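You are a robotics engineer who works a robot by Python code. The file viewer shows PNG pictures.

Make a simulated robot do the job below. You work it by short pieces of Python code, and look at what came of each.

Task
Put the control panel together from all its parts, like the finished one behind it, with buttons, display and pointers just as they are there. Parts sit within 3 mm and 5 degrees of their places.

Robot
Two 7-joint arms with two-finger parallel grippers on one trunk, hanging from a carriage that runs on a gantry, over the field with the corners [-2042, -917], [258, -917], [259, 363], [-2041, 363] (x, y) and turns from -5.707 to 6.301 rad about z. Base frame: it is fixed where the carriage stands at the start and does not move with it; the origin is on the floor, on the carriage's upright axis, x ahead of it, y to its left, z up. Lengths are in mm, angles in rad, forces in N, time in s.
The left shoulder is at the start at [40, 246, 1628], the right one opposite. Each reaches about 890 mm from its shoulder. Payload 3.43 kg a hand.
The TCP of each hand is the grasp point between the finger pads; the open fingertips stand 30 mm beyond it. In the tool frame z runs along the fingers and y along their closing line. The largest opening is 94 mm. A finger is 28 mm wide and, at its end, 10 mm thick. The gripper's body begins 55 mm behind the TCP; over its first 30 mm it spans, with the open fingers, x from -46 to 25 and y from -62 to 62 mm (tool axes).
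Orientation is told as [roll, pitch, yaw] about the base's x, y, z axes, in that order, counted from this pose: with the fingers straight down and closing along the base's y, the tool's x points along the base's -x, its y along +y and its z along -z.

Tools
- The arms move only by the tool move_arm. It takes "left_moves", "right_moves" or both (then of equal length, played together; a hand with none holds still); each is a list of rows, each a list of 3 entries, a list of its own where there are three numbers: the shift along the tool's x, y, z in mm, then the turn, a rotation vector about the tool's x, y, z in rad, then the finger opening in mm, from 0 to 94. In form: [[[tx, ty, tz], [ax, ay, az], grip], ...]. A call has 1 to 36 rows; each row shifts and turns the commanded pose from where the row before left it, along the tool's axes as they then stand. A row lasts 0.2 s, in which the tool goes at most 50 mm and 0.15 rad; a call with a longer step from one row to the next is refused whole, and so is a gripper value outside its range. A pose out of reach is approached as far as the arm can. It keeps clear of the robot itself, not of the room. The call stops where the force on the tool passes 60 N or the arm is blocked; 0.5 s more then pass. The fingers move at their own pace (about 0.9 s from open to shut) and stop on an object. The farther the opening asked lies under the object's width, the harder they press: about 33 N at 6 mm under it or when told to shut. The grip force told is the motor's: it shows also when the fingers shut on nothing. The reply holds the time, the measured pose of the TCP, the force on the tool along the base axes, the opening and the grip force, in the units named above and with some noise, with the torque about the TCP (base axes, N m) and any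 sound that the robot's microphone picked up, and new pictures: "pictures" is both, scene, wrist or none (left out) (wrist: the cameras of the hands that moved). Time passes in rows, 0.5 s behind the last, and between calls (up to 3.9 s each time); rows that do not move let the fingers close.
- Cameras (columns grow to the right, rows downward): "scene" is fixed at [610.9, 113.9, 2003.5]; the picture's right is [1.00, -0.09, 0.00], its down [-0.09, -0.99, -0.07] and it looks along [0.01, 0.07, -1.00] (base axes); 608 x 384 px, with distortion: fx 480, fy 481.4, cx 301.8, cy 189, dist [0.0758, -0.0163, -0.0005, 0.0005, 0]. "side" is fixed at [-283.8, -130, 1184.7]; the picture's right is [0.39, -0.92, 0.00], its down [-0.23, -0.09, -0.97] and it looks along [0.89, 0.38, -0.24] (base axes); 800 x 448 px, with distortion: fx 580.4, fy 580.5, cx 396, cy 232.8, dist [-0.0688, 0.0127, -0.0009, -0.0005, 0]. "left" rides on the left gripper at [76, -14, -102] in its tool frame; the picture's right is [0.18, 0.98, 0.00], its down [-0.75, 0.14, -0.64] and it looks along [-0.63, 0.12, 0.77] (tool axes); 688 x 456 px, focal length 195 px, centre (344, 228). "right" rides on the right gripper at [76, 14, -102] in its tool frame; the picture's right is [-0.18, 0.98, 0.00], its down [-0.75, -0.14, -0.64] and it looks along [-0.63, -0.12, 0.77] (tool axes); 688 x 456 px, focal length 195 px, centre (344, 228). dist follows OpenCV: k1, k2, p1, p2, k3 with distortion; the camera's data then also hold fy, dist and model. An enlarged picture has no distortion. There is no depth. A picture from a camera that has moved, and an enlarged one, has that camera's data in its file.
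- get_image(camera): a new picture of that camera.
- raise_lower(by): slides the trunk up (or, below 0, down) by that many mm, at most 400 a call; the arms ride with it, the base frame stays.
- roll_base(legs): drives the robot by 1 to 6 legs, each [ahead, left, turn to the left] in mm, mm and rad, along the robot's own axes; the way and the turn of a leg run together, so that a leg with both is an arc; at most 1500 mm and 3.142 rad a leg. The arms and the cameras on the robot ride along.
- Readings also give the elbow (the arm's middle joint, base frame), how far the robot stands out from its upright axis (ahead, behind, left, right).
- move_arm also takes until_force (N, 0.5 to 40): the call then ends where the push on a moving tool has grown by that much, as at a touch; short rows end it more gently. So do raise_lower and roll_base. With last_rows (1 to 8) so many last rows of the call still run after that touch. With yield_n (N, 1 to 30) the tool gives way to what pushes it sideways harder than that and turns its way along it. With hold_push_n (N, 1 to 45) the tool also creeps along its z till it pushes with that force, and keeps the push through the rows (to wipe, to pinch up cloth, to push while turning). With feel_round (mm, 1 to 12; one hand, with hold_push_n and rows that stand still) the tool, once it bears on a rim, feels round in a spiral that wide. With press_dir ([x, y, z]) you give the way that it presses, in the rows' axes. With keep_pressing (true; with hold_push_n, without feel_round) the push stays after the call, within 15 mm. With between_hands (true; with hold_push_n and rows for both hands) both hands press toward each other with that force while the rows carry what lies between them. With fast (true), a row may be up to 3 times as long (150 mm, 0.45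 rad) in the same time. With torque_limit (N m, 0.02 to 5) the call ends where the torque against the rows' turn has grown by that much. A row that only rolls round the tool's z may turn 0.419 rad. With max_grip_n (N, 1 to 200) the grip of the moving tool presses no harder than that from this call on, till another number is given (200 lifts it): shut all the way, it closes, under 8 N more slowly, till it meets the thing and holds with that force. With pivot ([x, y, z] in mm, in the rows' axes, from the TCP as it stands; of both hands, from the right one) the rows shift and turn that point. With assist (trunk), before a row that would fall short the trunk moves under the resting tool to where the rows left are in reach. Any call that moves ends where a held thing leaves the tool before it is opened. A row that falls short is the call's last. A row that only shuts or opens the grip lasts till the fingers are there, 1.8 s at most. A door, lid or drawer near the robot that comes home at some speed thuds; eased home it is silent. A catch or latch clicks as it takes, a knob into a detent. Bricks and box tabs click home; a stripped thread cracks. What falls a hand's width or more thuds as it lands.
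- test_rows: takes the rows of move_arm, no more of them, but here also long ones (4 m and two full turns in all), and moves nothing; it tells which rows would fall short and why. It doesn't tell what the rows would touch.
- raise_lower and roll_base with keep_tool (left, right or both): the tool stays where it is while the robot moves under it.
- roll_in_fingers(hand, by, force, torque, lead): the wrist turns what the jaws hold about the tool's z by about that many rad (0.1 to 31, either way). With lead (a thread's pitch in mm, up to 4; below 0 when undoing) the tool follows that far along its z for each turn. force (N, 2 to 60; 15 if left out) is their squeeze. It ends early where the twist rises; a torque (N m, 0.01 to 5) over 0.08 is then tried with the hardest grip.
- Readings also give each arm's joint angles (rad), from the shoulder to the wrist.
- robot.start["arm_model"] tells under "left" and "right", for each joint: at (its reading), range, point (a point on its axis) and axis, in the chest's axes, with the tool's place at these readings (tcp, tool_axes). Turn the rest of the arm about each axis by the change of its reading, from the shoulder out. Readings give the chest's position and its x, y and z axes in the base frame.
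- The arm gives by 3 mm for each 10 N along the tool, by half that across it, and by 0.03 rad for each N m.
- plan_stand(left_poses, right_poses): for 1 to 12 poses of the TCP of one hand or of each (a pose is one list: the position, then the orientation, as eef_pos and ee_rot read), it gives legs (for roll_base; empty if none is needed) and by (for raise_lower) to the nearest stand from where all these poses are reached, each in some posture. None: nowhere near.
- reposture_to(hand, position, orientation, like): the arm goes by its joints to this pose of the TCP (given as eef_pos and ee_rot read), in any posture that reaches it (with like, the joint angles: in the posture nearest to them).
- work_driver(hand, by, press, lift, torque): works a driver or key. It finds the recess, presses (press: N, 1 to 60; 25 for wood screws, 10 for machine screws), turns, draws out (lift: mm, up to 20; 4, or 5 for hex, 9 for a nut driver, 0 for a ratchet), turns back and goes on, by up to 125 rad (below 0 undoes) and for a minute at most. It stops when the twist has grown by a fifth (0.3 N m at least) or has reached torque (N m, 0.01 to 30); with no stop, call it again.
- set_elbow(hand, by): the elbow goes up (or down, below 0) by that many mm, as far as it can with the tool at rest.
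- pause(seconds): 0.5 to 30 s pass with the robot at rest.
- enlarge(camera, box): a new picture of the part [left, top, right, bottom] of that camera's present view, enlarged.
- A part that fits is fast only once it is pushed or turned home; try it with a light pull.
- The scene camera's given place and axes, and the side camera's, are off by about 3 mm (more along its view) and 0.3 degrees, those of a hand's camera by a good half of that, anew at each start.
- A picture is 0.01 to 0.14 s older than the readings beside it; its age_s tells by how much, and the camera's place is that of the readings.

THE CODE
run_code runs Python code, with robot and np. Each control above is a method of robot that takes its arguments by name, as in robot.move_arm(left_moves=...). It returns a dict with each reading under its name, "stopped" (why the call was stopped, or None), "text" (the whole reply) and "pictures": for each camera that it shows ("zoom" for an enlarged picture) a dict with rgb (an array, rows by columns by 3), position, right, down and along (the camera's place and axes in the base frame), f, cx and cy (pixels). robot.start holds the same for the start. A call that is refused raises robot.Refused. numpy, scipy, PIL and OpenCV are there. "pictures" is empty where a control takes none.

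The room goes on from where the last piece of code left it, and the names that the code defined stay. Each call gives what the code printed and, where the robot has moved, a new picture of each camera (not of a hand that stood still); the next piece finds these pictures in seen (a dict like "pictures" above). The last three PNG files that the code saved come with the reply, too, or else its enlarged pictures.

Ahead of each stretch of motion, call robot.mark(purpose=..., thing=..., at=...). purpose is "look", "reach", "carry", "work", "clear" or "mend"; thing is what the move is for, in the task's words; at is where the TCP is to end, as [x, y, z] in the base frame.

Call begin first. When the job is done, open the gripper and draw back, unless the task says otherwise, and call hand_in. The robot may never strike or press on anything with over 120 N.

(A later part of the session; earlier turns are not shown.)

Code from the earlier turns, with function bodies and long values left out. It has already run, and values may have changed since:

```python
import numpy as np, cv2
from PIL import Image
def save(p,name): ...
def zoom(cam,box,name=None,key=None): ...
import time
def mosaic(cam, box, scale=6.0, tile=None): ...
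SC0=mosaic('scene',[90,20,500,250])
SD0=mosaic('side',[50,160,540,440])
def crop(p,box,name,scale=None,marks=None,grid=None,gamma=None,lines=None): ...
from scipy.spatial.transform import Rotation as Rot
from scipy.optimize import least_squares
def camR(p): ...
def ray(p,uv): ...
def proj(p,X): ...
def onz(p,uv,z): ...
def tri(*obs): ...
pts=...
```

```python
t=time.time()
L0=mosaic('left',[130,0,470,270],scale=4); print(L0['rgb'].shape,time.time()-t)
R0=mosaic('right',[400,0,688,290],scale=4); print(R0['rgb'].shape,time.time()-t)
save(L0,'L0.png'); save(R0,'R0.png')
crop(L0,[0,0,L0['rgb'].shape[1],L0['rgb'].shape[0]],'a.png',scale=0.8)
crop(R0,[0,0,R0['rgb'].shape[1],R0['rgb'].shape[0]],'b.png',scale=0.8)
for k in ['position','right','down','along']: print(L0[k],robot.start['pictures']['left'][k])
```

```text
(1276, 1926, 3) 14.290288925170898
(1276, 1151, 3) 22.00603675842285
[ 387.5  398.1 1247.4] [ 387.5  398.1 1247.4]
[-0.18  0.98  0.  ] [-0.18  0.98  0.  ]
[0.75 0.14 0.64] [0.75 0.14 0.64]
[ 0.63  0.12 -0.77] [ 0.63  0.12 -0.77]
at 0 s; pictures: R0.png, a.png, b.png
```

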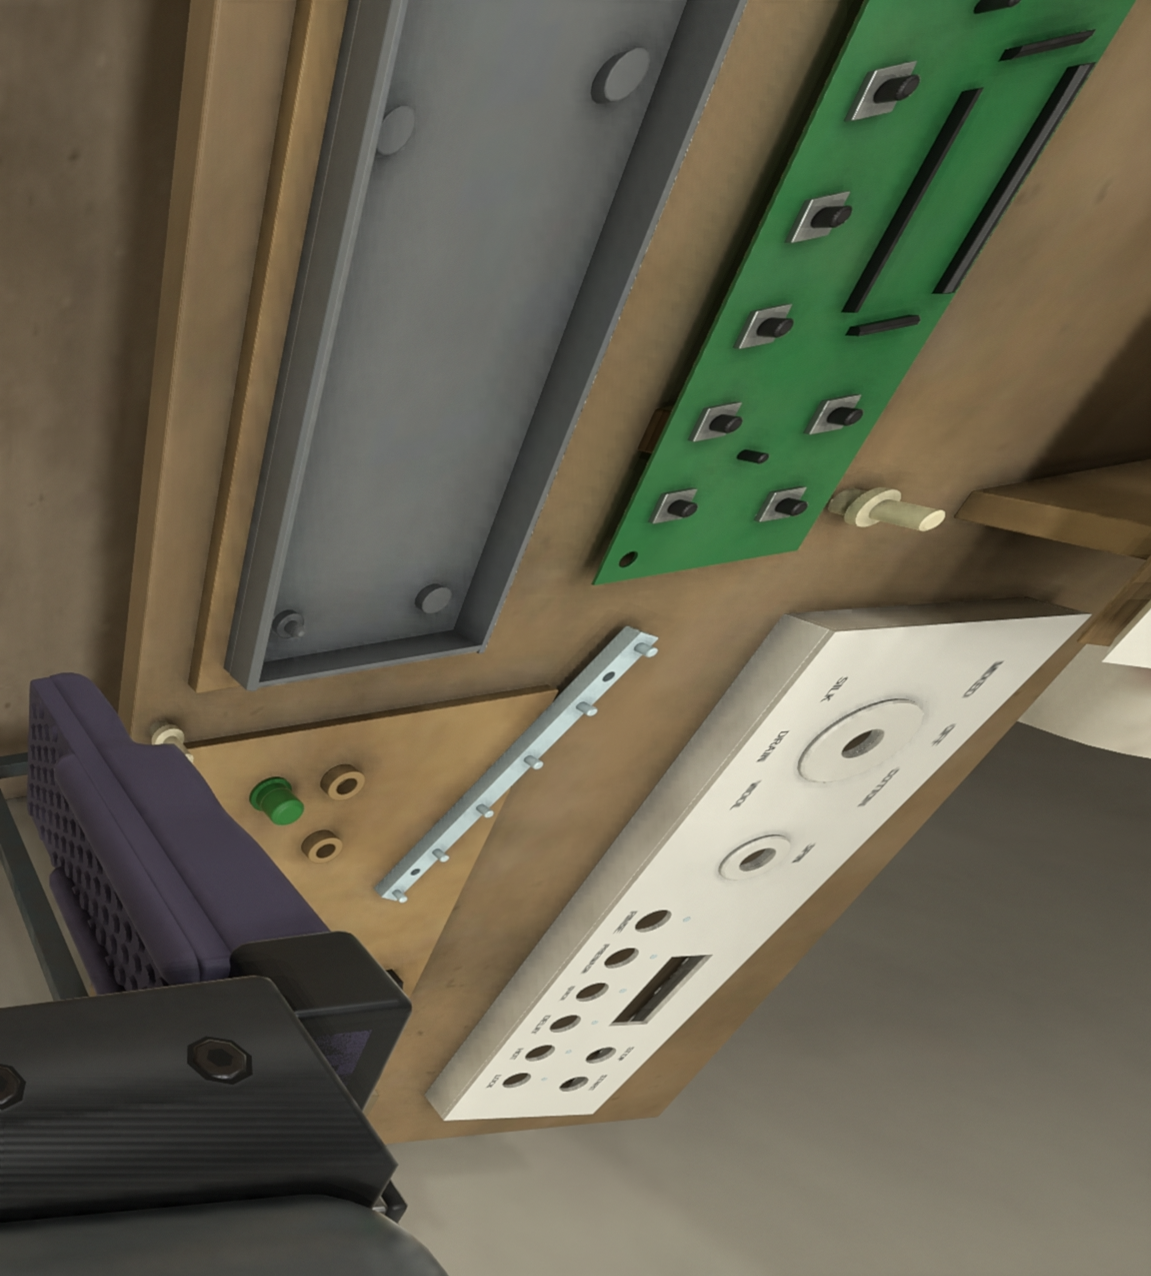

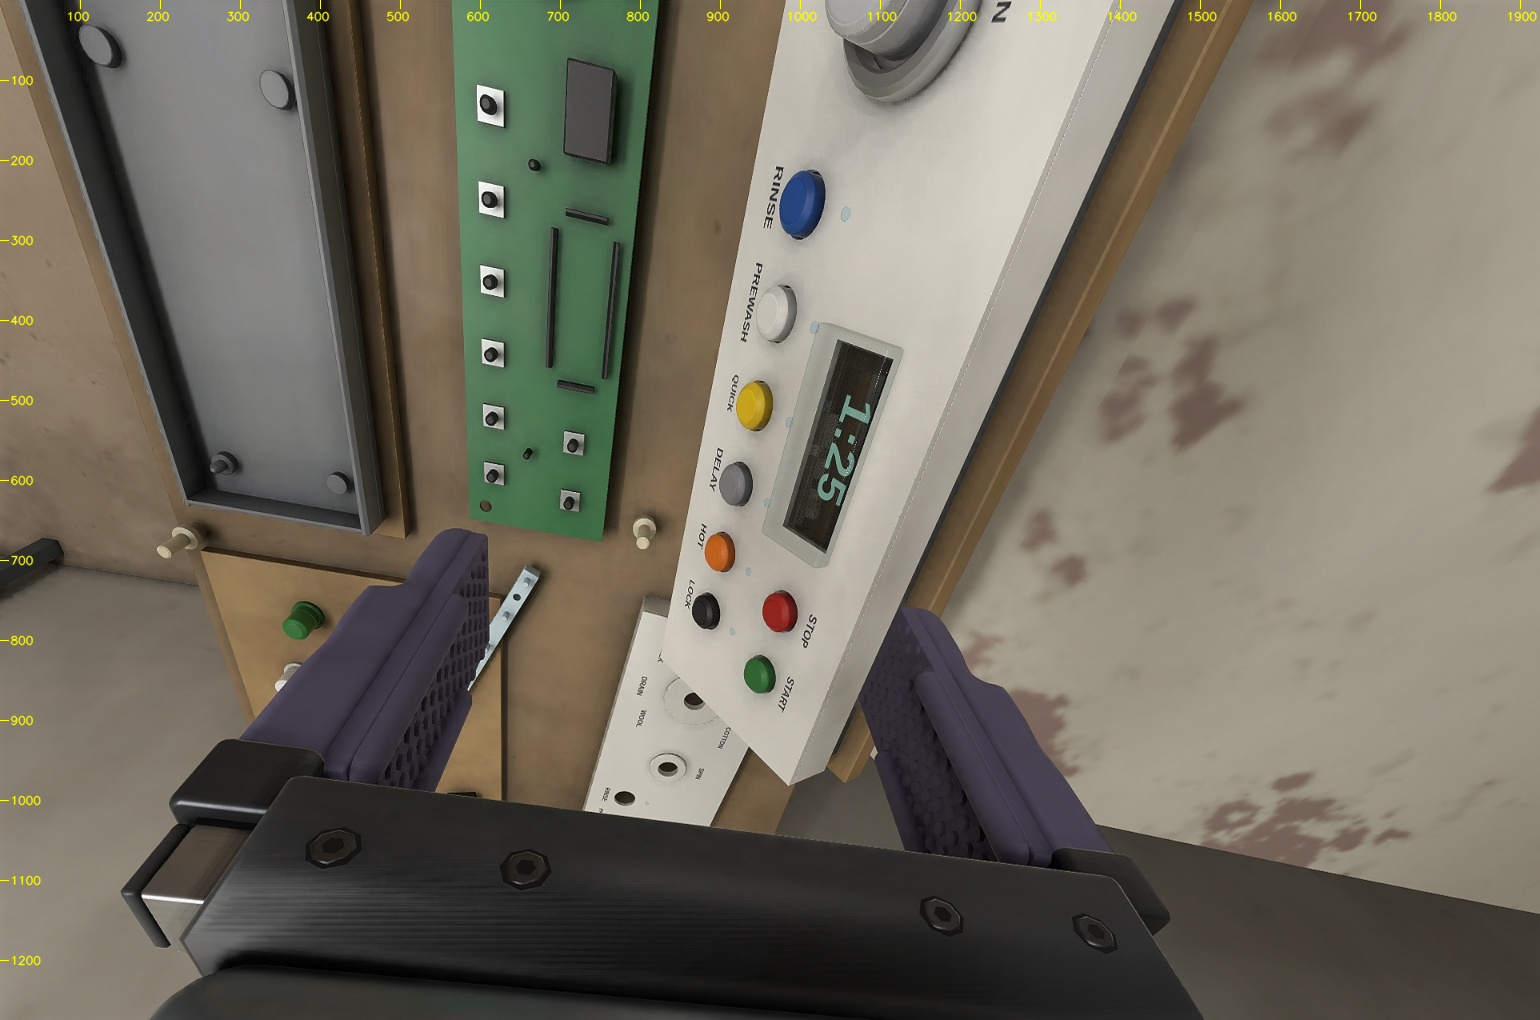

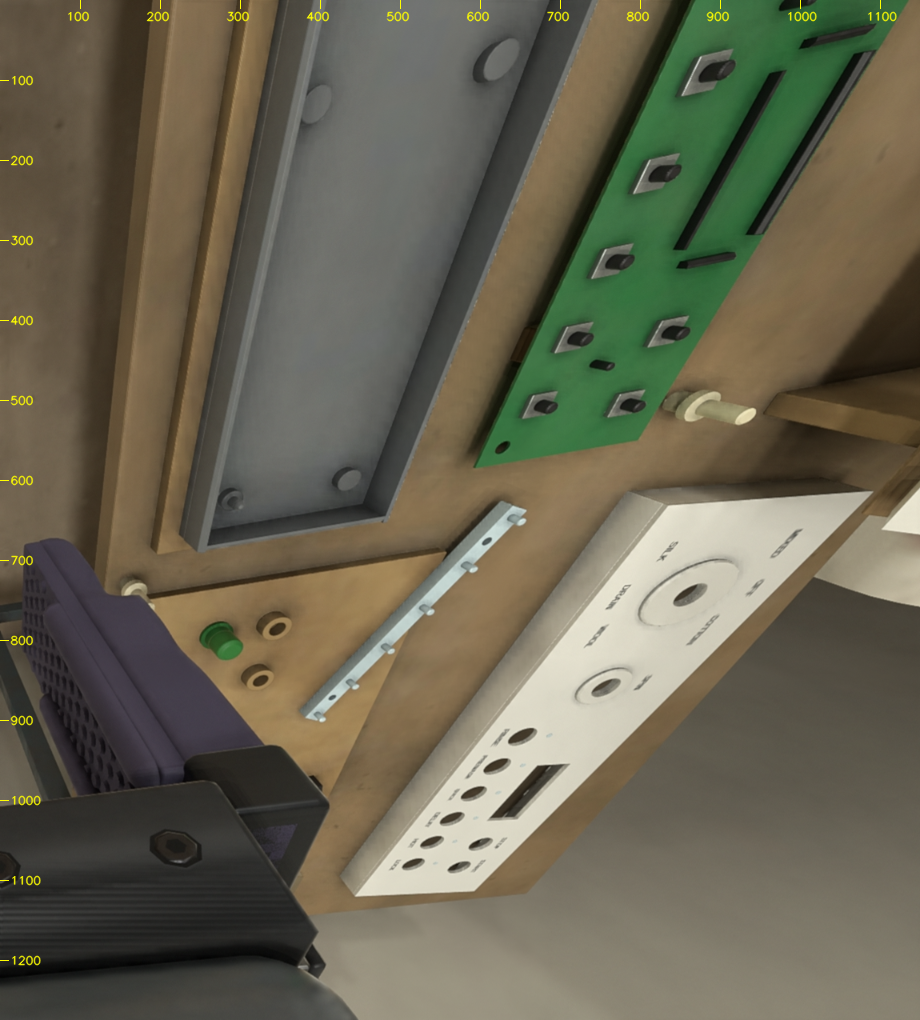

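```python
IM={'SC0':SC0,'SD0':SD0,'L0':L0,'R0':R0}
OBS=[]
def add(img,name,uv,s=1.5): OBS.append((img,name,np.array(uv,float),s))
for k,(a,b) in pts.items(): add('SC0',k,a); add('SD0',k,b)
for k,uv in dict(pcbBR=(587.5,647.5),pcbTR=(752.5,675),holeBR=(607,632.5),sh1=(804,679),sh2=(205,689),green=(369,786),padTR=(422.5,604),padMT=(344,111),padMB=(121,56),mBR=(825,821),mTR=(986,981),spin=(835,959),rinse=(781,997.5)).items(): add('L0',k,uv,1)
for k,uv in dict(pcbBR=(594,584),pcbTR=(799,549),holeBR=(628,559),sh1=(932,520),green=(287,809),padTR=(435,599),padMT=(626,74),padMB=(397,129),fasBL=(833,631),fasTL=(1090,614),fasBR=(446,1120),fasTR=(594,1113),spin=(757,859),rinse=(653,920),mBR=(1103,662)).items(): add('R0',k,uv,1)
for k,uv in dict(padTR=(1099,968),padMT=(673,997),padMB=(685,1173),green=(1378,1056),spin=(1534,352),rinse=(1651,421),holeBR=(1084,758),fasTL=(1200,206)).items(): add('SC0',k,uv)
for k,uv in dict(padTR=(2173,784),padMT=(1886,1013),green=(2444,670),spin=(1760,517),rinse=(1901,503),holeBR=(1892,769),mTR=(1385,99)).items(): add('SD0',k,uv)
CAMS=['scene','side','left','right']
CORR={c:np.zeros(6) for c in CAMS}   # shift (mm) and turn (rad) in the camera's own axes
def cc(p,corr=None):
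    c=(corr or CORR)[p['cam']]; R=camR(p); R2=R@Rot.from_rotvec(c[3:]).as_matrix()
    q=dict(p); q['position']=np.array(p['position'])+R@c[:3]; q['right'],q['down'],q['along']=R2.T; return q
def ba():
    names=sorted({o[1] for o in OBS})
    X0=np.array([tri(*[(cc(IM[i]),uv) for i,n,uv,s in OBS if n==nm])[0] for nm in names])
    def res(x):
        corr={c:x[6*i:6*i+6]*[1,1,1,.001,.001,.001] for i,c in enumerate(CAMS)}
        P=dict(zip(names,x[24:].reshape(-1,3))); C={i:cc(IM[i],corr) for i in IM}
        r=[(proj(C[i],P[n])-uv)/s for i,n,uv,s in OBS]
        pr=np.concatenate([x[0:6]/[3,3,5,5,5,5],x[6:12]/[3,3,5,5,5,5],x[12:18]/[1.7,1.7,2.5,3,3,3],x[18:24]/[1.7,1.7,2.5,3,3,3]])
        return np.concatenate([np.ravel(r),pr])
    s=least_squares(res,np.r_[np.zeros(24),X0.ravel()])
    for i,c in enumerate(CAMS): CORR[c]=s.x[6*i:6*i+6]*[1,1,1,.001,.001,.001]; print(c,s.x[6*i:6*i+6])
    r=res(s.x)[:2*len(OBS)].reshape(-1,2)
    for o,e in zip(OBS,r):
        if np.abs(e).max()>1.5: print('big',o[0],o[1],e*o[3])
    print('rms',r.std())
    return dict(zip(names,s.x[24:].reshape(-1,3)))
P=ba()
for k in P: print(k,P[k])
```

```text
scene [ 0.98 -1.24 -0.88  2.96 -3.11 -8.29]
side [-1.8   1.08  2.63  0.75  1.82  4.91]
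left [-0.77  0.32  3.01 -0.89 -0.28  0.87]
right [-0.71 -0.4  -3.94 -0.57  0.26 -2.26]
big L0 pcbBR [ 1.53 -0.76]
big R0 green [1.63 1.86]
big SD0 green [0.6  2.69]
big SD0 rinse [-2.42 -0.26]
rms 0.5462572923994317
fasBL [605.14 408.42 861.73]
fasBR [995.66 365.41 863.21]
fasTL [617.84 521.94 861.39]
fasTR [1009.06  479.26  861.6 ]
green [660.62 171.86 867.28]
hbaseBL [178.96 119.48 847.9 ]
hbaseBR [588.23 120.1  848.09]
holeBR [553.77 301.37 855.04]
knobB [948.36 212.48 866.04]
knobS [1048.86  225.29  865.15]
mBL [195.96 419.69 938.85]
mBR [590.33 420.7  939.05]
mTR [ 591.4   486.51 1031.34]
padMB [383.48 147.64 862.72]
padMT [383.46 217.47 862.12]
padTR [553.67 215.44 861.75]
pcbBL [203.52 290.34 854.86]
pcbBR [563.54 291.9  853.96]
pcbTL [203.65 374.5  855.37]
pcbTR [562.99 375.41 855.13]
red [861.9  150.44 867.92]
rinse [792.04 418.47 862.49]
sh1 [551.46 401.65 874.41]
sh2 [611.53 107.71 874.16]
spin [746.99 449.86 865.15]
trayBR [1053.67  109.82  843.35]
at 0 s; pictures: none, as the robot has not moved
```

```python
def rect(p,O,U,V,ur,vr,res=0.1):
    # image of plane O+u*U+v*V ; v grows upward
    us=np.arange(ur[0],ur[1],res); vs=np.arange(vr[1],vr[0],-res)
    G=np.asarray(O,float)+us[None,:,None]*np.asarray(U,float)+vs[:,None,None]*np.asarray(V,float)
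    uv=proj(p,G).astype(np.float32)
    return cv2.remap(p['rgb'],uv[...,0],uv[...,1],cv2.INTER_CUBIC)
def annotate(im,ur,vr,res,grid=None,gamma=None,full=False):
    if gamma: im=(255*(im/255.)**gamma).astype(np.uint8)
    im=np.ascontiguousarray(im); H,W=im.shape[:2]
    if grid is None: grid=[g for g in [1,2,5,10,20,50,100] if g/res>=40][0]
    for u in np.arange(np.ceil(ur[0]/grid)*grid,ur[1],grid):
        x=int(round((u-ur[0])/res)); cv2.line(im,(x,0),(x,8),(255,255,0),1); cv2.putText(im,'%g'%u,(x-12,20),0,0.38,(255,255,0),1,cv2.LINE_AA)
        if full: im[::6,min(x,W-1)]=(255,255,0)
    for v in np.arange(np.ceil(vr[0]/grid)*grid,vr[1],grid):
        y=int(round((vr[1]-v)/res)); cv2.line(im,(0,y),(8,y),(255,255,0),1); cv2.putText(im,'%g'%v,(10,y+4),0,0.38,(255,255,0),1,cv2.LINE_AA)
        if full: im[min(y,H-1),::6]=(255,255,0)
    return im
def top(p,z,xr,yr,res=0.1,**k):
    return annotate(rect(cc(p),[0,0,z],[1,0,0],[0,1,0],xr,yr,res),xr,yr,res,**k)
def elev(p,C,ur,zr,res=0.05,U=None,**k):
    q=cc(p)
    if U is None:
        d=np.array([C[0],C[1],0])-q['position']*[1,1,0]; d/=np.linalg.norm(d); U=np.array([d[1],-d[0],0])
    return annotate(rect(q,[C[0],C[1],0],U,[0,0,1],ur,zr,res),ur,zr,res,**k)
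def show(name,*ims,axis=1):
    h=max(i.shape[1-axis] for i in ims); out=[]
    for i in ims:
        pad=[(0,0),(0,0),(0,0)]; pad[1-axis]=(0,h-i.shape[1-axis]); pad[axis]=(0,4); out.append(np.pad(i,pad))
    Image.fromarray(np.concatenate(out,axis)).save(name)
show('a.png',top(SC0,855,(190,580),(280,385),0.25),top(SC0,863,(180,590),(115,250),0.25,gamma=0.8),axis=0)
show('b.png',elev(SD0,P['sh2'],(-12,12),(830,880),0.06,full=True,grid=5),elev(SD0,P['red'],(-14,14),(830,880),0.06,full=True,grid=5),elev(SD0,P['green'],(-14,14),(830,880),0.06,full=True,grid=5))
crop(SD0,[1250,1180,1950,1620],'c.png',gamma=0.7)
```

```text
at 0 s; pictures: a.png, b.png, c.png
```

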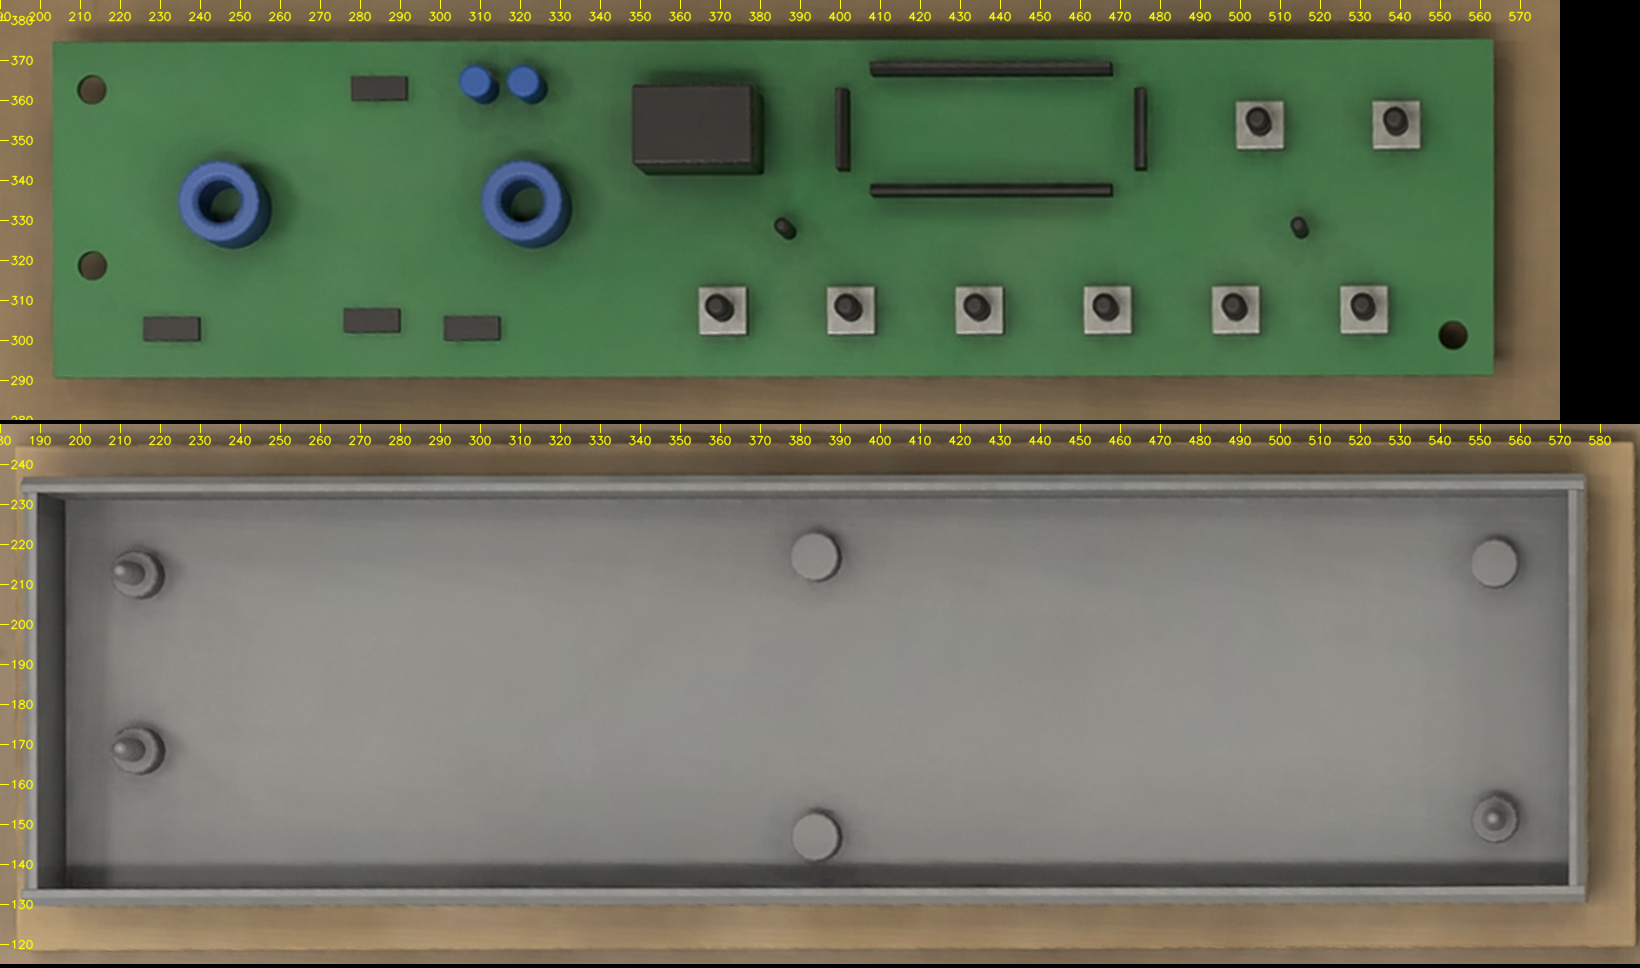

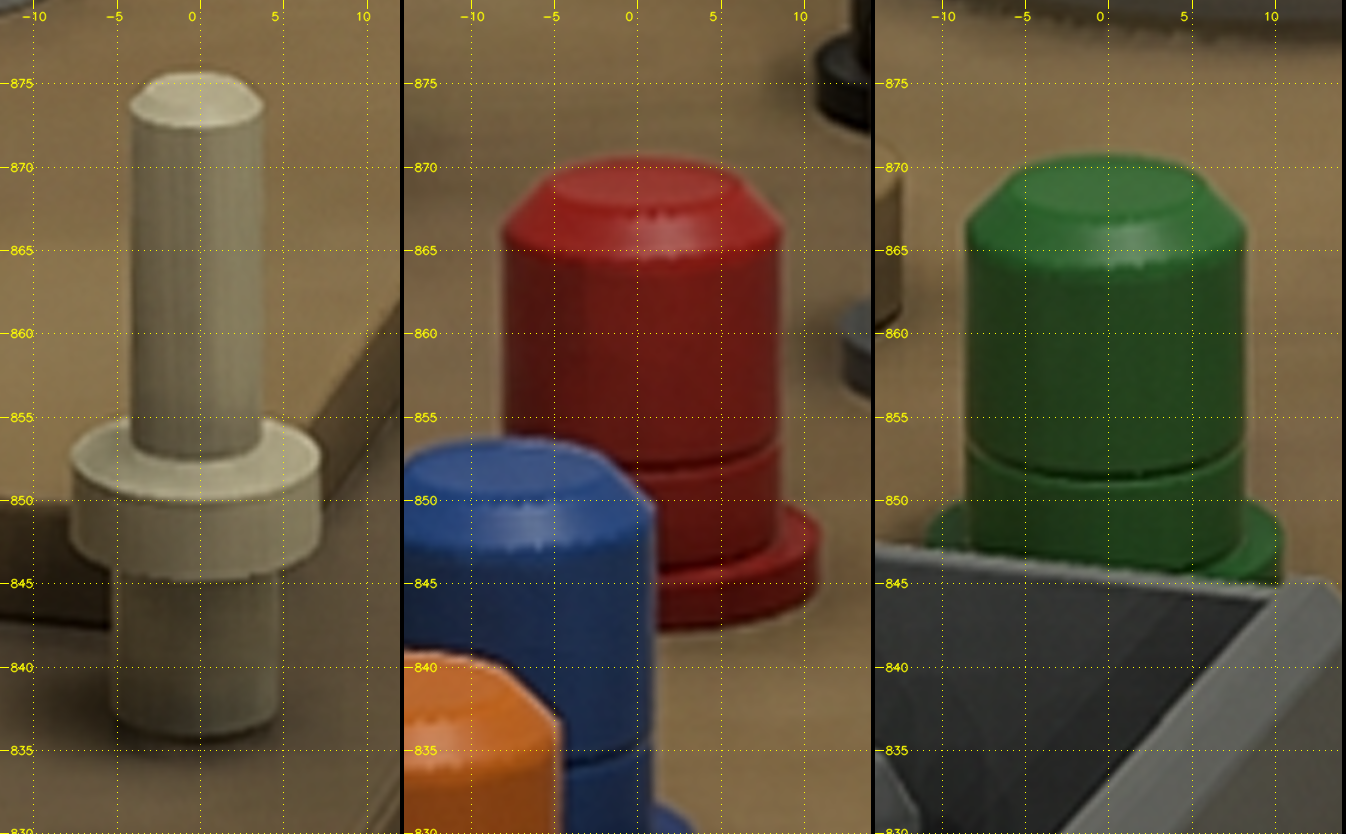

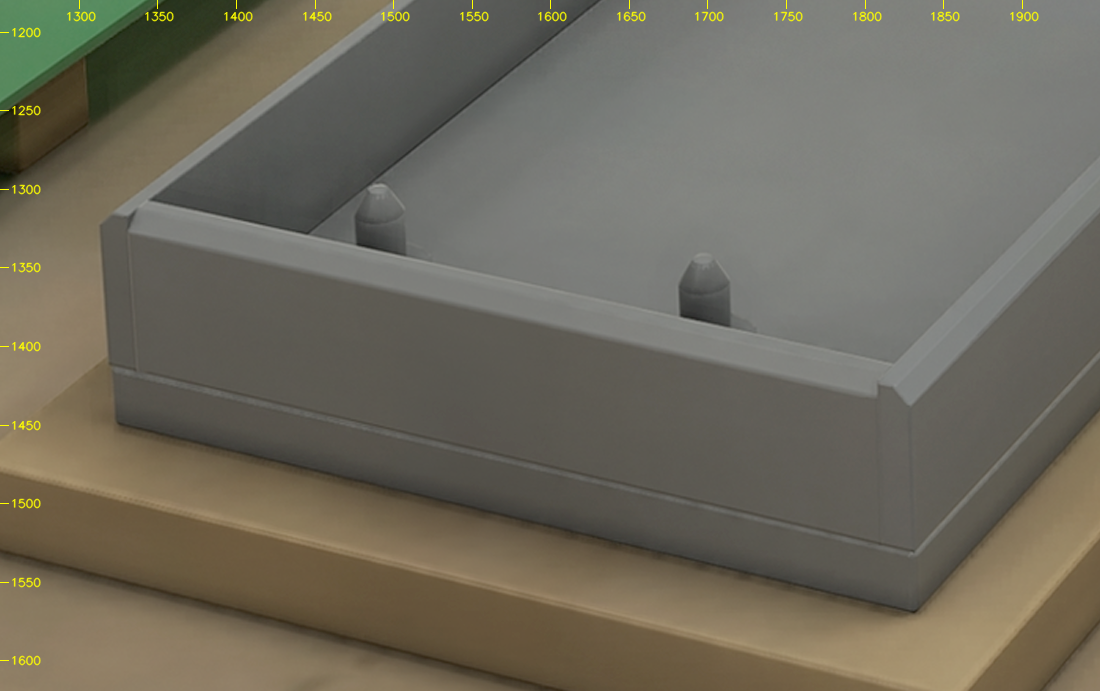

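```python
SDg=mosaic('side',[510,40,690,175]); SDh=mosaic('side',[200,20,320,145])
s0=robot.start
CR=np.array(s0['right_eef_pos']); CL=np.array(s0['left_eef_pos'])
a=annotate(rect(cc(SDg),[CR[0]-14,CR[1],CR[2]],[0,-1,0],[0,0,1],(-85,85),(-40,130),0.16),(-85,85),(-40,130),0.16,grid=10,gamma=0.6,full=True)
show('a.png',a)
crop(SDh,[0,0,SDh['rgb'].shape[1],SDh['rgb'].shape[0]],'b.png',gamma=0.6,scale=1.2)
p=zoom('scene',[130,280,290,384],'c.png')
```

```text
at 0 s; pictures: a.png, b.png, c.png
```

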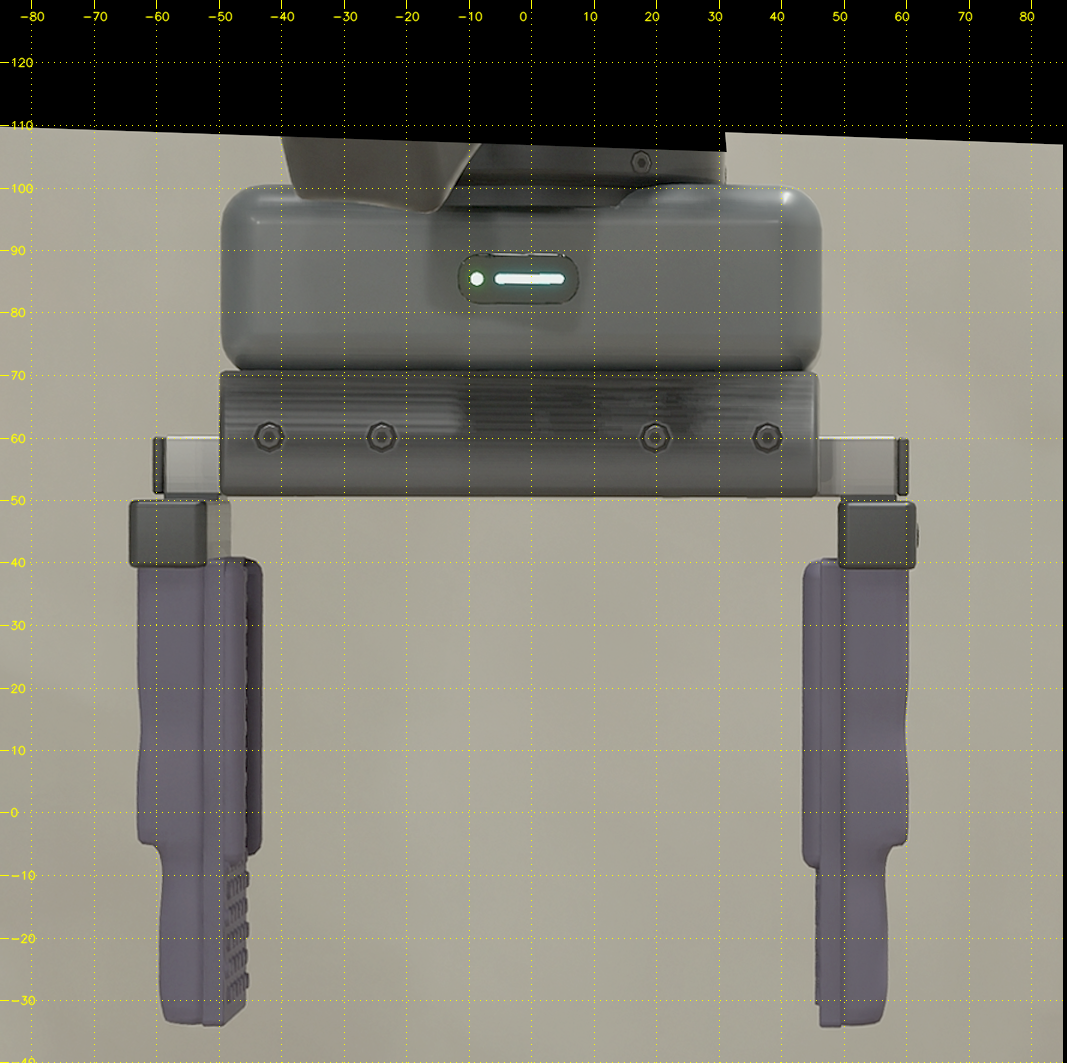

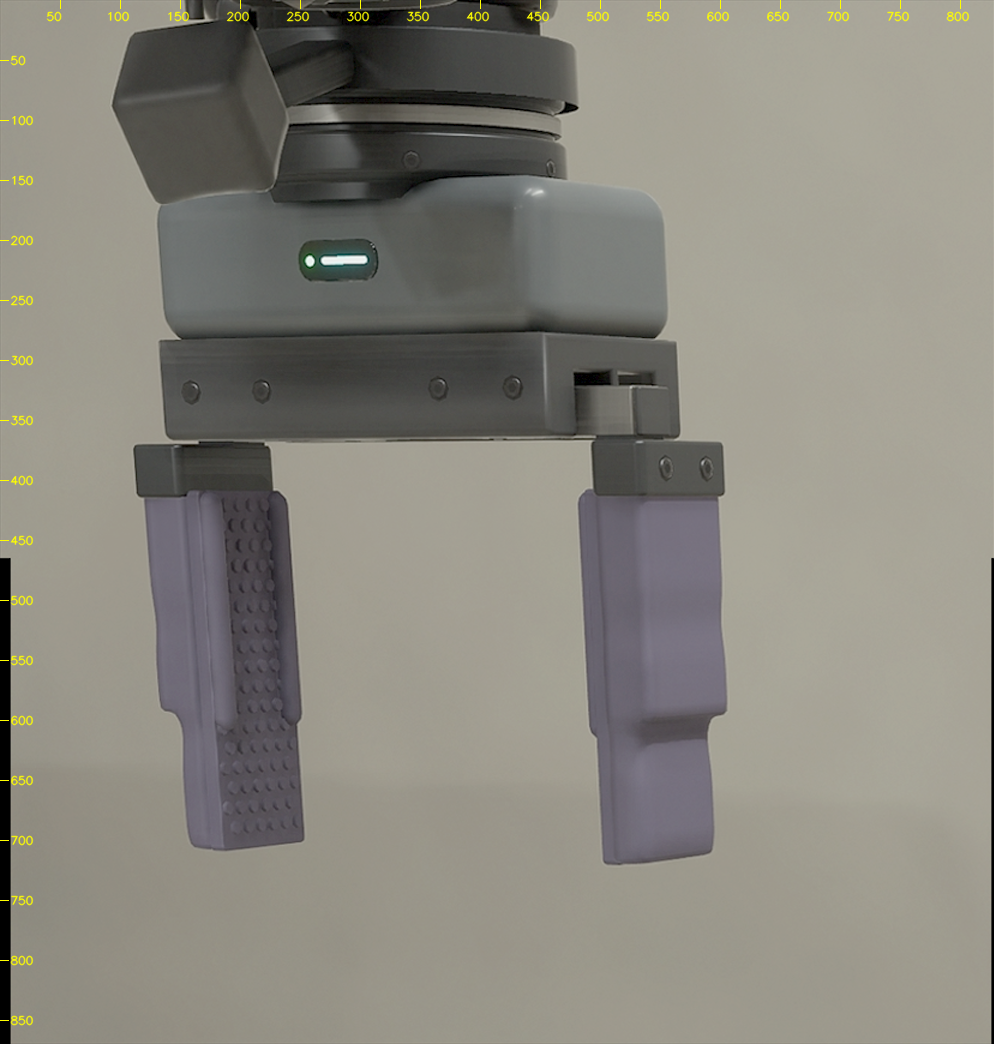

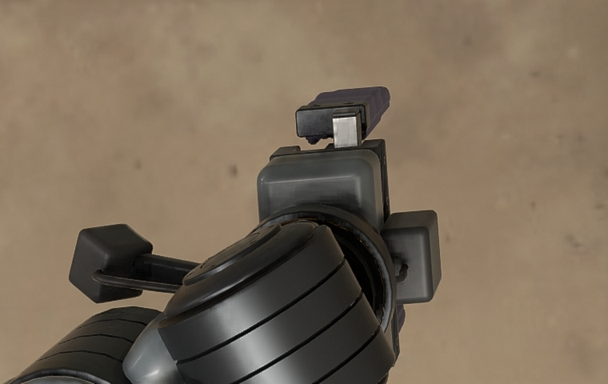

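```python
AM=robot.start['arm_model']
R0T=np.diag([-1.,1,-1])
def rpy2R(r): return Rot.from_euler('xyz',r).as_matrix()@R0T
def R2rpy(R): return Rot.from_matrix(R@R0T.T).as_euler('xyz')
def fk(h,q,full=False):
    m=AM[h]; R=np.eye(3); t=np.zeros(3); pts=[]; axs=[]
    for i in range(7):
        a=np.array(m['axis'][i]); a=a/np.linalg.norm(a); p=np.array(m['point'][i])
        pts.append(R@p+t); axs.append(R@a)
        d=q[i]-m['at'][i]; K=np.array([[0,-a[2],a[1]],[a[2],0,-a[0]],[-a[1],a[0],0]])
        Ri=np.eye(3)+np.sin(d)*K+(1-np.cos(d))*K@K
        t=R@(p-Ri@p)+t; R=R@Ri
    X=R@np.array(m['tcp'])+t; Rt=R@np.array(m['tool_axes']).T
    return (X,Rt,np.array(pts),np.array(axs)) if full else (X,Rt)
def Rz(a): return np.array([[np.cos(a),-np.sin(a),0],[np.sin(a),np.cos(a),0],[0,0,1.]])
def ik(h,X,R,stand,q0=None,it=60):
    # stand: x,y,heading,chest z
    C=np.array([stand[0],stand[1],stand[3]]); H=Rz(stand[2]); Xc=H.T@(np.array(X)-C); Rc=H.T@R
    rg=np.array(AM[h]['range']); mid=rg.mean(1); half=(rg[:,1]-rg[:,0])/2
    q=np.array(AM[h]['at'] if q0 is None else q0,float)
    for k in range(it):
        x,r,p,a=fk(h,q,True)
        e=np.r_[(Xc-x)/300,Rot.from_matrix(Rc@r.T).as_rotvec()]
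        J=np.r_[np.cross(a,x-p).T/300,a.T]
        Ji=J.T@np.linalg.inv(J@J.T+1e-4*np.eye(6))
        g=-((q-mid)/half)**7/half
        dq=Ji@e+(np.eye(7)-Ji@J)@g*0.3*(k<it-10)
        dq*=min(1,0.3/np.abs(dq).max()); q=np.clip(q+dq,rg[:,0],rg[:,1])
    x,r,p,a=fk(h,q,True)
    err=np.linalg.norm(Xc-x)+300*Rot.from_matrix(Rc@r.T).magnitude()
    marg=np.minimum(q-rg[:,0],rg[:,1]-q).min()
    return q,err,marg,(H@p.T).T+C
d=np.radians
targets=[((365,352,890),(0,0,0)),((365,202,900),(0,0,0)),((551,402,892),(0,d(-25),d(90))),((323,182,920),(0,d(-25),d(90))),((247,182,920),(0,0,0)),((611,108,892),(0,0,0)),
((660,172,890),(0,0,0)),((1020,150,890),(0,0,0)),((540,203,915),(0,0,0)),((842,414,890),(0,0,0)),((980,300,885),(0,0,0)),((1049,225,885),(0,0,d(86))),((1049,225,960),(0,0,d(86))),((948,212,885),(0,0,d(136)))]
for hd in [50,65,80,90]:
  for y in [-150,-50,50]:
    for z in [1430,1350]:
        out=[]
        for X,r in targets:
            q,e,m,p=ik('right',X,rpy2R(r),(250,y,d(hd),z),it=40); out.append(m if e<1 else -1)
        print(hd,y,z,np.array(out))
SCf=robot.get_image(camera='scene')
```

```text
50 -150 1430 [-1.    0.15 -1.    0.47  0.07  0.38  0.3  -1.    0.25 -1.   -1.   -1.   -1.   -1.  ]
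50 -150 1350 [-1.    0.19  0.15  0.44  0.08  0.16  0.22 -1.    0.15 -1.   -1.   -1.   -1.   -1.  ]
50 -50 1430 [ 0.03  0.35  0.33  0.62  0.3   0.38  0.38 -1.    0.31 -1.   -1.   -1.   -1.   -1.  ]
50 -50 1350 [ 0.05  0.12  0.28  0.42  0.08  0.15  0.16  0.34  0.08 -1.   -1.   -1.   -1.    0.48]
50 50 1430 [ 0.27  0.36  0.45  0.45  0.29  0.43  0.38  0.44  0.32 -1.   -1.   -1.   -1.    0.63]
50 50 1350 [ 0.17  0.14  0.33  0.22  0.07  0.21  0.16  0.43  0.09  0.35  0.42 -1.    0.47  0.39]
65 -150 1430 [ 0.02  0.31  0.35  0.64  0.21  0.37  0.39 -1.    0.32 -1.   -1.   -1.   -1.   -1.  ]
65 -150 1350 [ 0.03  0.14  0.33  0.48  0.11  0.14  0.17  0.34  0.1  -1.   -1.   -1.   -1.    0.45]
65 -50 1430 [ 0.19  0.34  0.46  0.54  0.28  0.41  0.38  0.53  0.31 -1.   -1.   -1.   -1.    0.65]
65 -50 1350 [ 0.21  0.12  0.37  0.33  0.06  0.18  0.15  0.41  0.08  0.46  0.31 -1.    0.46  0.38]
65 50 1430 [ 0.38  0.39  0.52  0.24  0.29  0.26  0.35  0.56  0.38  0.5   0.61 -1.    0.51  0.56]
65 50 1350 [0.15 0.17 0.36 0.17 0.07 0.14 0.19 0.32 0.15 0.33 0.4  0.49 0.26 0.26]
80 -150 1430 [ 0.19  0.34  0.48  0.62  0.29  0.39  0.37  0.39  0.3  -1.   -1.   -1.   -1.    0.55]
80 -150 1350 [ 0.25  0.11  0.42  0.41  0.07  0.16  0.14  0.44  0.07 -1.   -1.   -1.    0.39  0.41]
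80 -50 1430 [ 0.35  0.36  0.5   0.45  0.27  0.25  0.33  0.57  0.34  0.64  0.44 -1.    0.53  0.56]
80 -50 1350 [0.16 0.13 0.37 0.23 0.05 0.19 0.17 0.33 0.11 0.38 0.44 0.51 0.28 0.27]
80 50 1430 [ 0.37  0.41  0.53  0.25  0.29 -1.    0.13  0.51  0.29  0.47  0.55  0.64  0.4   0.47]
80 50 1350 [0.14 0.18 0.27 0.13 0.07 0.08 0.21 0.28 0.06 0.24 0.31 0.39 0.18 0.22]
90 -150 1430 [ 0.29  0.34  0.51  0.53  0.27  0.3   0.36  0.62  0.3  -1.   -1.   -1.   -1.    0.64]
90 -150 1350 [0.2  0.11 0.41 0.32 0.05 0.18 0.14 0.39 0.08 0.55 0.48 0.21 0.39 0.34]
90 -50 1430 [0.37 0.39 0.49 0.39 0.28 0.04 0.21 0.55 0.38 0.55 0.65 0.37 0.46 0.51]
90 -50 1350 [0.14 0.16 0.3  0.17 0.06 0.14 0.18 0.31 0.15 0.31 0.38 0.45 0.24 0.25]
90 50 1430 [ 0.38  0.36  0.52  0.3   0.3  -1.   -1.    0.51  0.24  0.43  0.53  0.63  0.38  0.45]
90 50 1350 [ 0.15  0.12  0.2   0.11  0.09  0.07  0.18  0.27 -1.    0.21  0.29  0.36  0.17  0.21]
at 0 s; pictures: none, as the robot has not moved
```

```python
A=zoom('scene',[0,20,160,150],key='sheet_sc'); A['cam']='scene'
B=zoom('side',[0,190,300,448],key='sheet_sd'); B['cam']='side'
crop(A,[0,0,608,384],'a.png',scale=1.5); crop(B,[0,0,800,448],'b.png',scale=1.3)
zoom('right',[0,150,240,456],'c.png')
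```

```text
at 0 s; pictures: a.png, b.png, c.png
```

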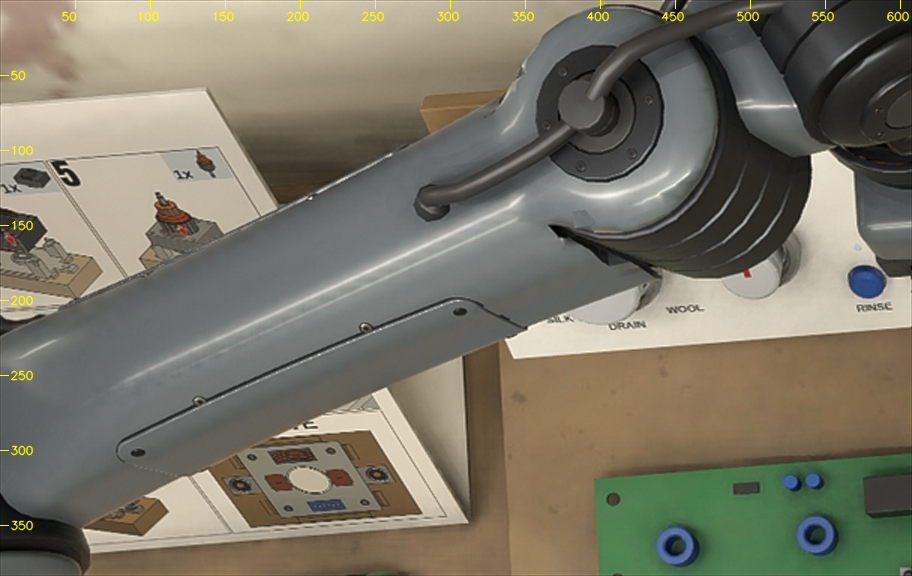

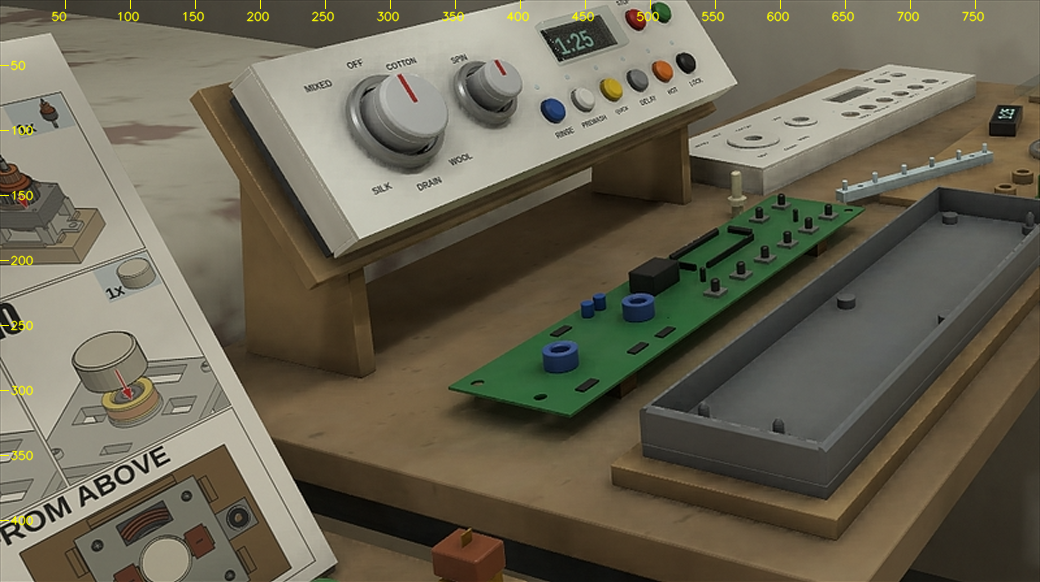

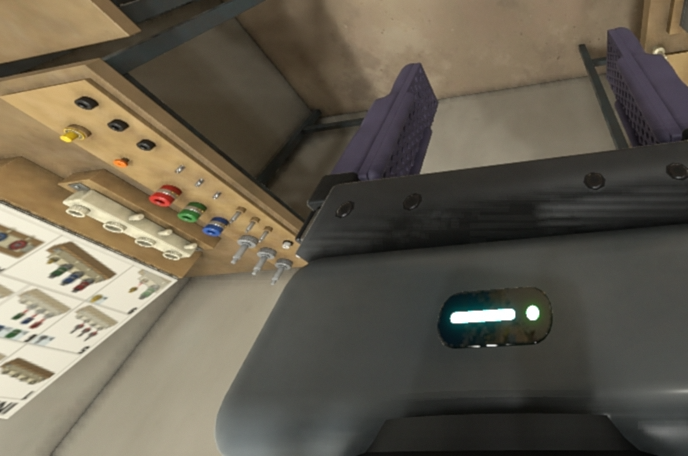

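```python
print(tri((cc(A),(137,59)),(cc(B),(38,26))), tri((cc(A),(312,348)),(cc(B),(260,437))))
U=P['mBR']-P['mBL']; print(np.linalg.norm(U)); U/=np.linalg.norm(U); V=P['mTR']-P['mBR']; print(np.linalg.norm(V),V@U); V-=U*(V@U); V/=np.linalg.norm(V); N=np.cross(U,V); print(U,V,N)
Om=(P['mBL']+P['mTR'])/2
a=annotate(rect(cc(SD0),Om,U,V,(-205,205),(-65,65),0.26),(-205,205),(-65,65),0.26)
b=annotate(rect(cc(SD0),Om+N*25,U,V,(-205,205),(-65,65),0.26),(-205,205),(-65,65),0.26)
yawF=np.arctan2(*(P['fasBR']-P['fasBL'])[[1,0]]); OF=(P['fasBL']+P['fasTR'])/2; print(OF,np.degrees(yawF))
c=annotate(rect(cc(SC0),OF,Rz(yawF)[:,0],Rz(yawF)[:,1],(-205,205),(-65,65),0.26),(-205,205),(-65,65),0.26)
show('a.png',a,b,c,axis=0)
```

```text
(array([ 113.32,  517.75, 1062.43]), [0.5708928528427484, 0.5708928528429302]) (array([112.38, 367.14, 800.77]), [0.6787216798052954, 0.6787216798054192])
394.3670475165671
113.35518492325035 1.2899246599052432
[1. 0. 0.] [-0.    0.58  0.81] [ 0.   -0.81  0.58]
[807.1  443.84 861.66] -6.2861709798427
at 0 s; pictures: a.png
```

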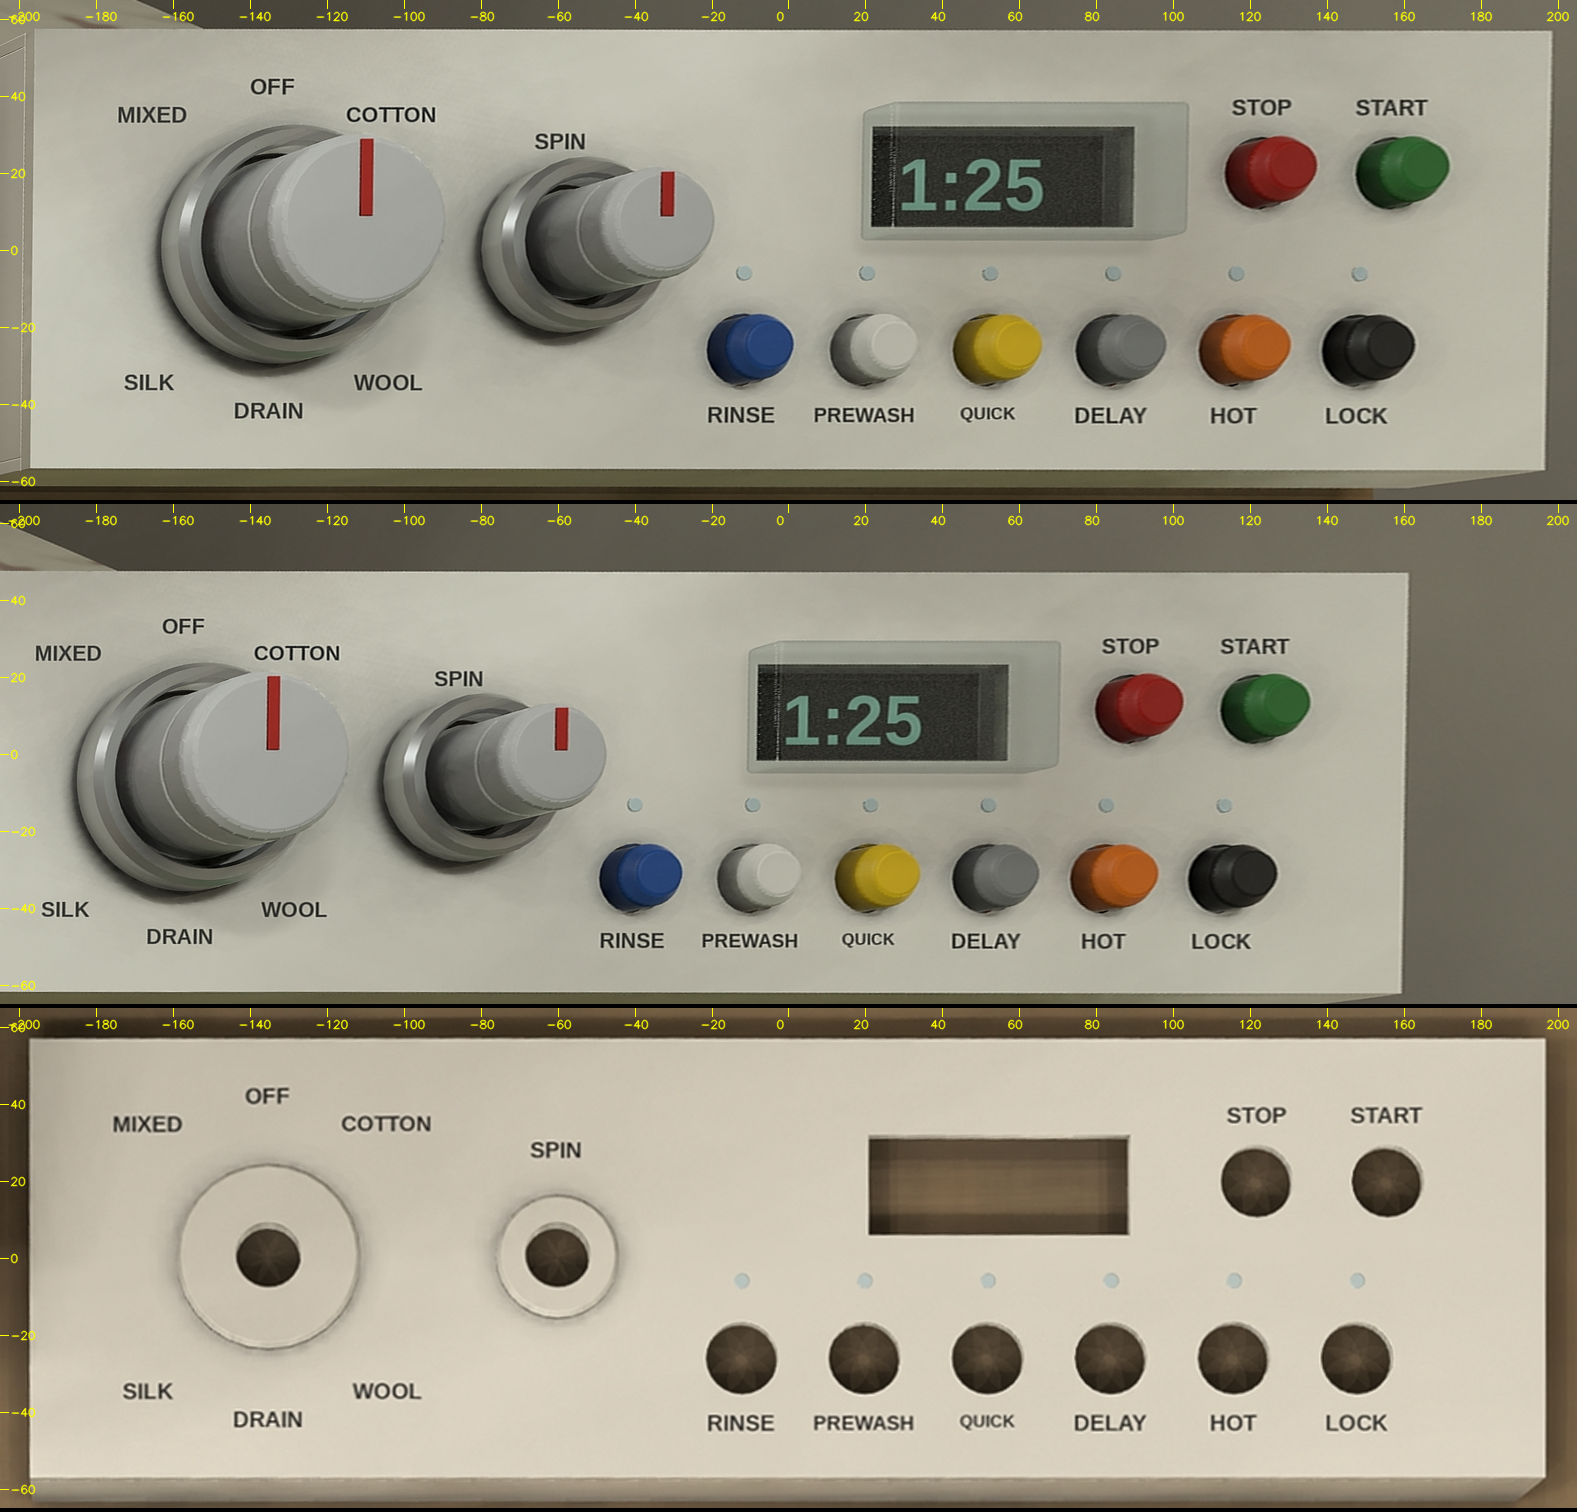

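```python
np.set_printoptions(precision=4,suppress=True,linewidth=160)
for i in range(2):
  for c in ['left','right']:
    r=robot.get_image(camera=c); print({k:v for k,v in r.items() if k!='pictures'}); p=r['pictures'][c]; print(p['position'],p['right'],p['down'],p['along'])
print(robot.start['left_eef_pos'],robot.start['left_ee_rot'],robot.start['chest axes'])
print([m for m in dir(robot) if not m.startswith('_')])
```

```text
{'stopped': None, 'text': 'taken', 'taken': ''}
[ 387.5  398.1 1247.4] [-0.1831  0.9831  0.0005] [0.754  0.1401 0.6418] [ 0.6309  0.118  -0.7669]
{'stopped': None, 'text': 'taken', 'taken': ''}
[ 381.1  -64.  1231.5] [0.1848 0.9828 0.0002] [ 0.7533 -0.1417  0.6422] [ 0.6312 -0.1185 -0.7665]
{'stopped': None, 'text': 'taken', 'taken': ''}
[ 387.5  398.1 1247.4] [-0.1831  0.9831  0.0005] [0.754  0.1401 0.6418] [ 0.6309  0.118  -0.7669]
{'stopped': None, 'text': 'taken', 'taken': ''}
[ 381.1  -64.  1231.5] [0.1848 0.9828 0.0002] [ 0.7533 -0.1417  0.6422] [ 0.6312 -0.1185 -0.7665]
[464.9, 412.2, 1145.6] [0.0, -0.001, 0.0] [[1.0, 0.0, 0.0], [0.0, 1.0, 0.0], [0.0, 0.0, 1.0]]
['Refused', 'start']
at 0 s; pictures: none, as the robot has not moved
```

```python
Rg=mosaic('right',[195,155,505,325],scale=5); Lg=mosaic('left',[185,155,505,325],scale=5)
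crop(Rg,[0,0,Rg['rgb'].shape[1],Rg['rgb'].shape[0]],'a.png',gamma=0.6,scale=1)
crop(Lg,[0,0,Lg['rgb'].shape[1],Lg['rgb'].shape[0]],'b.png',gamma=0.6,scale=1)
```

```text
at 0 s; pictures: a.png, b.png
```

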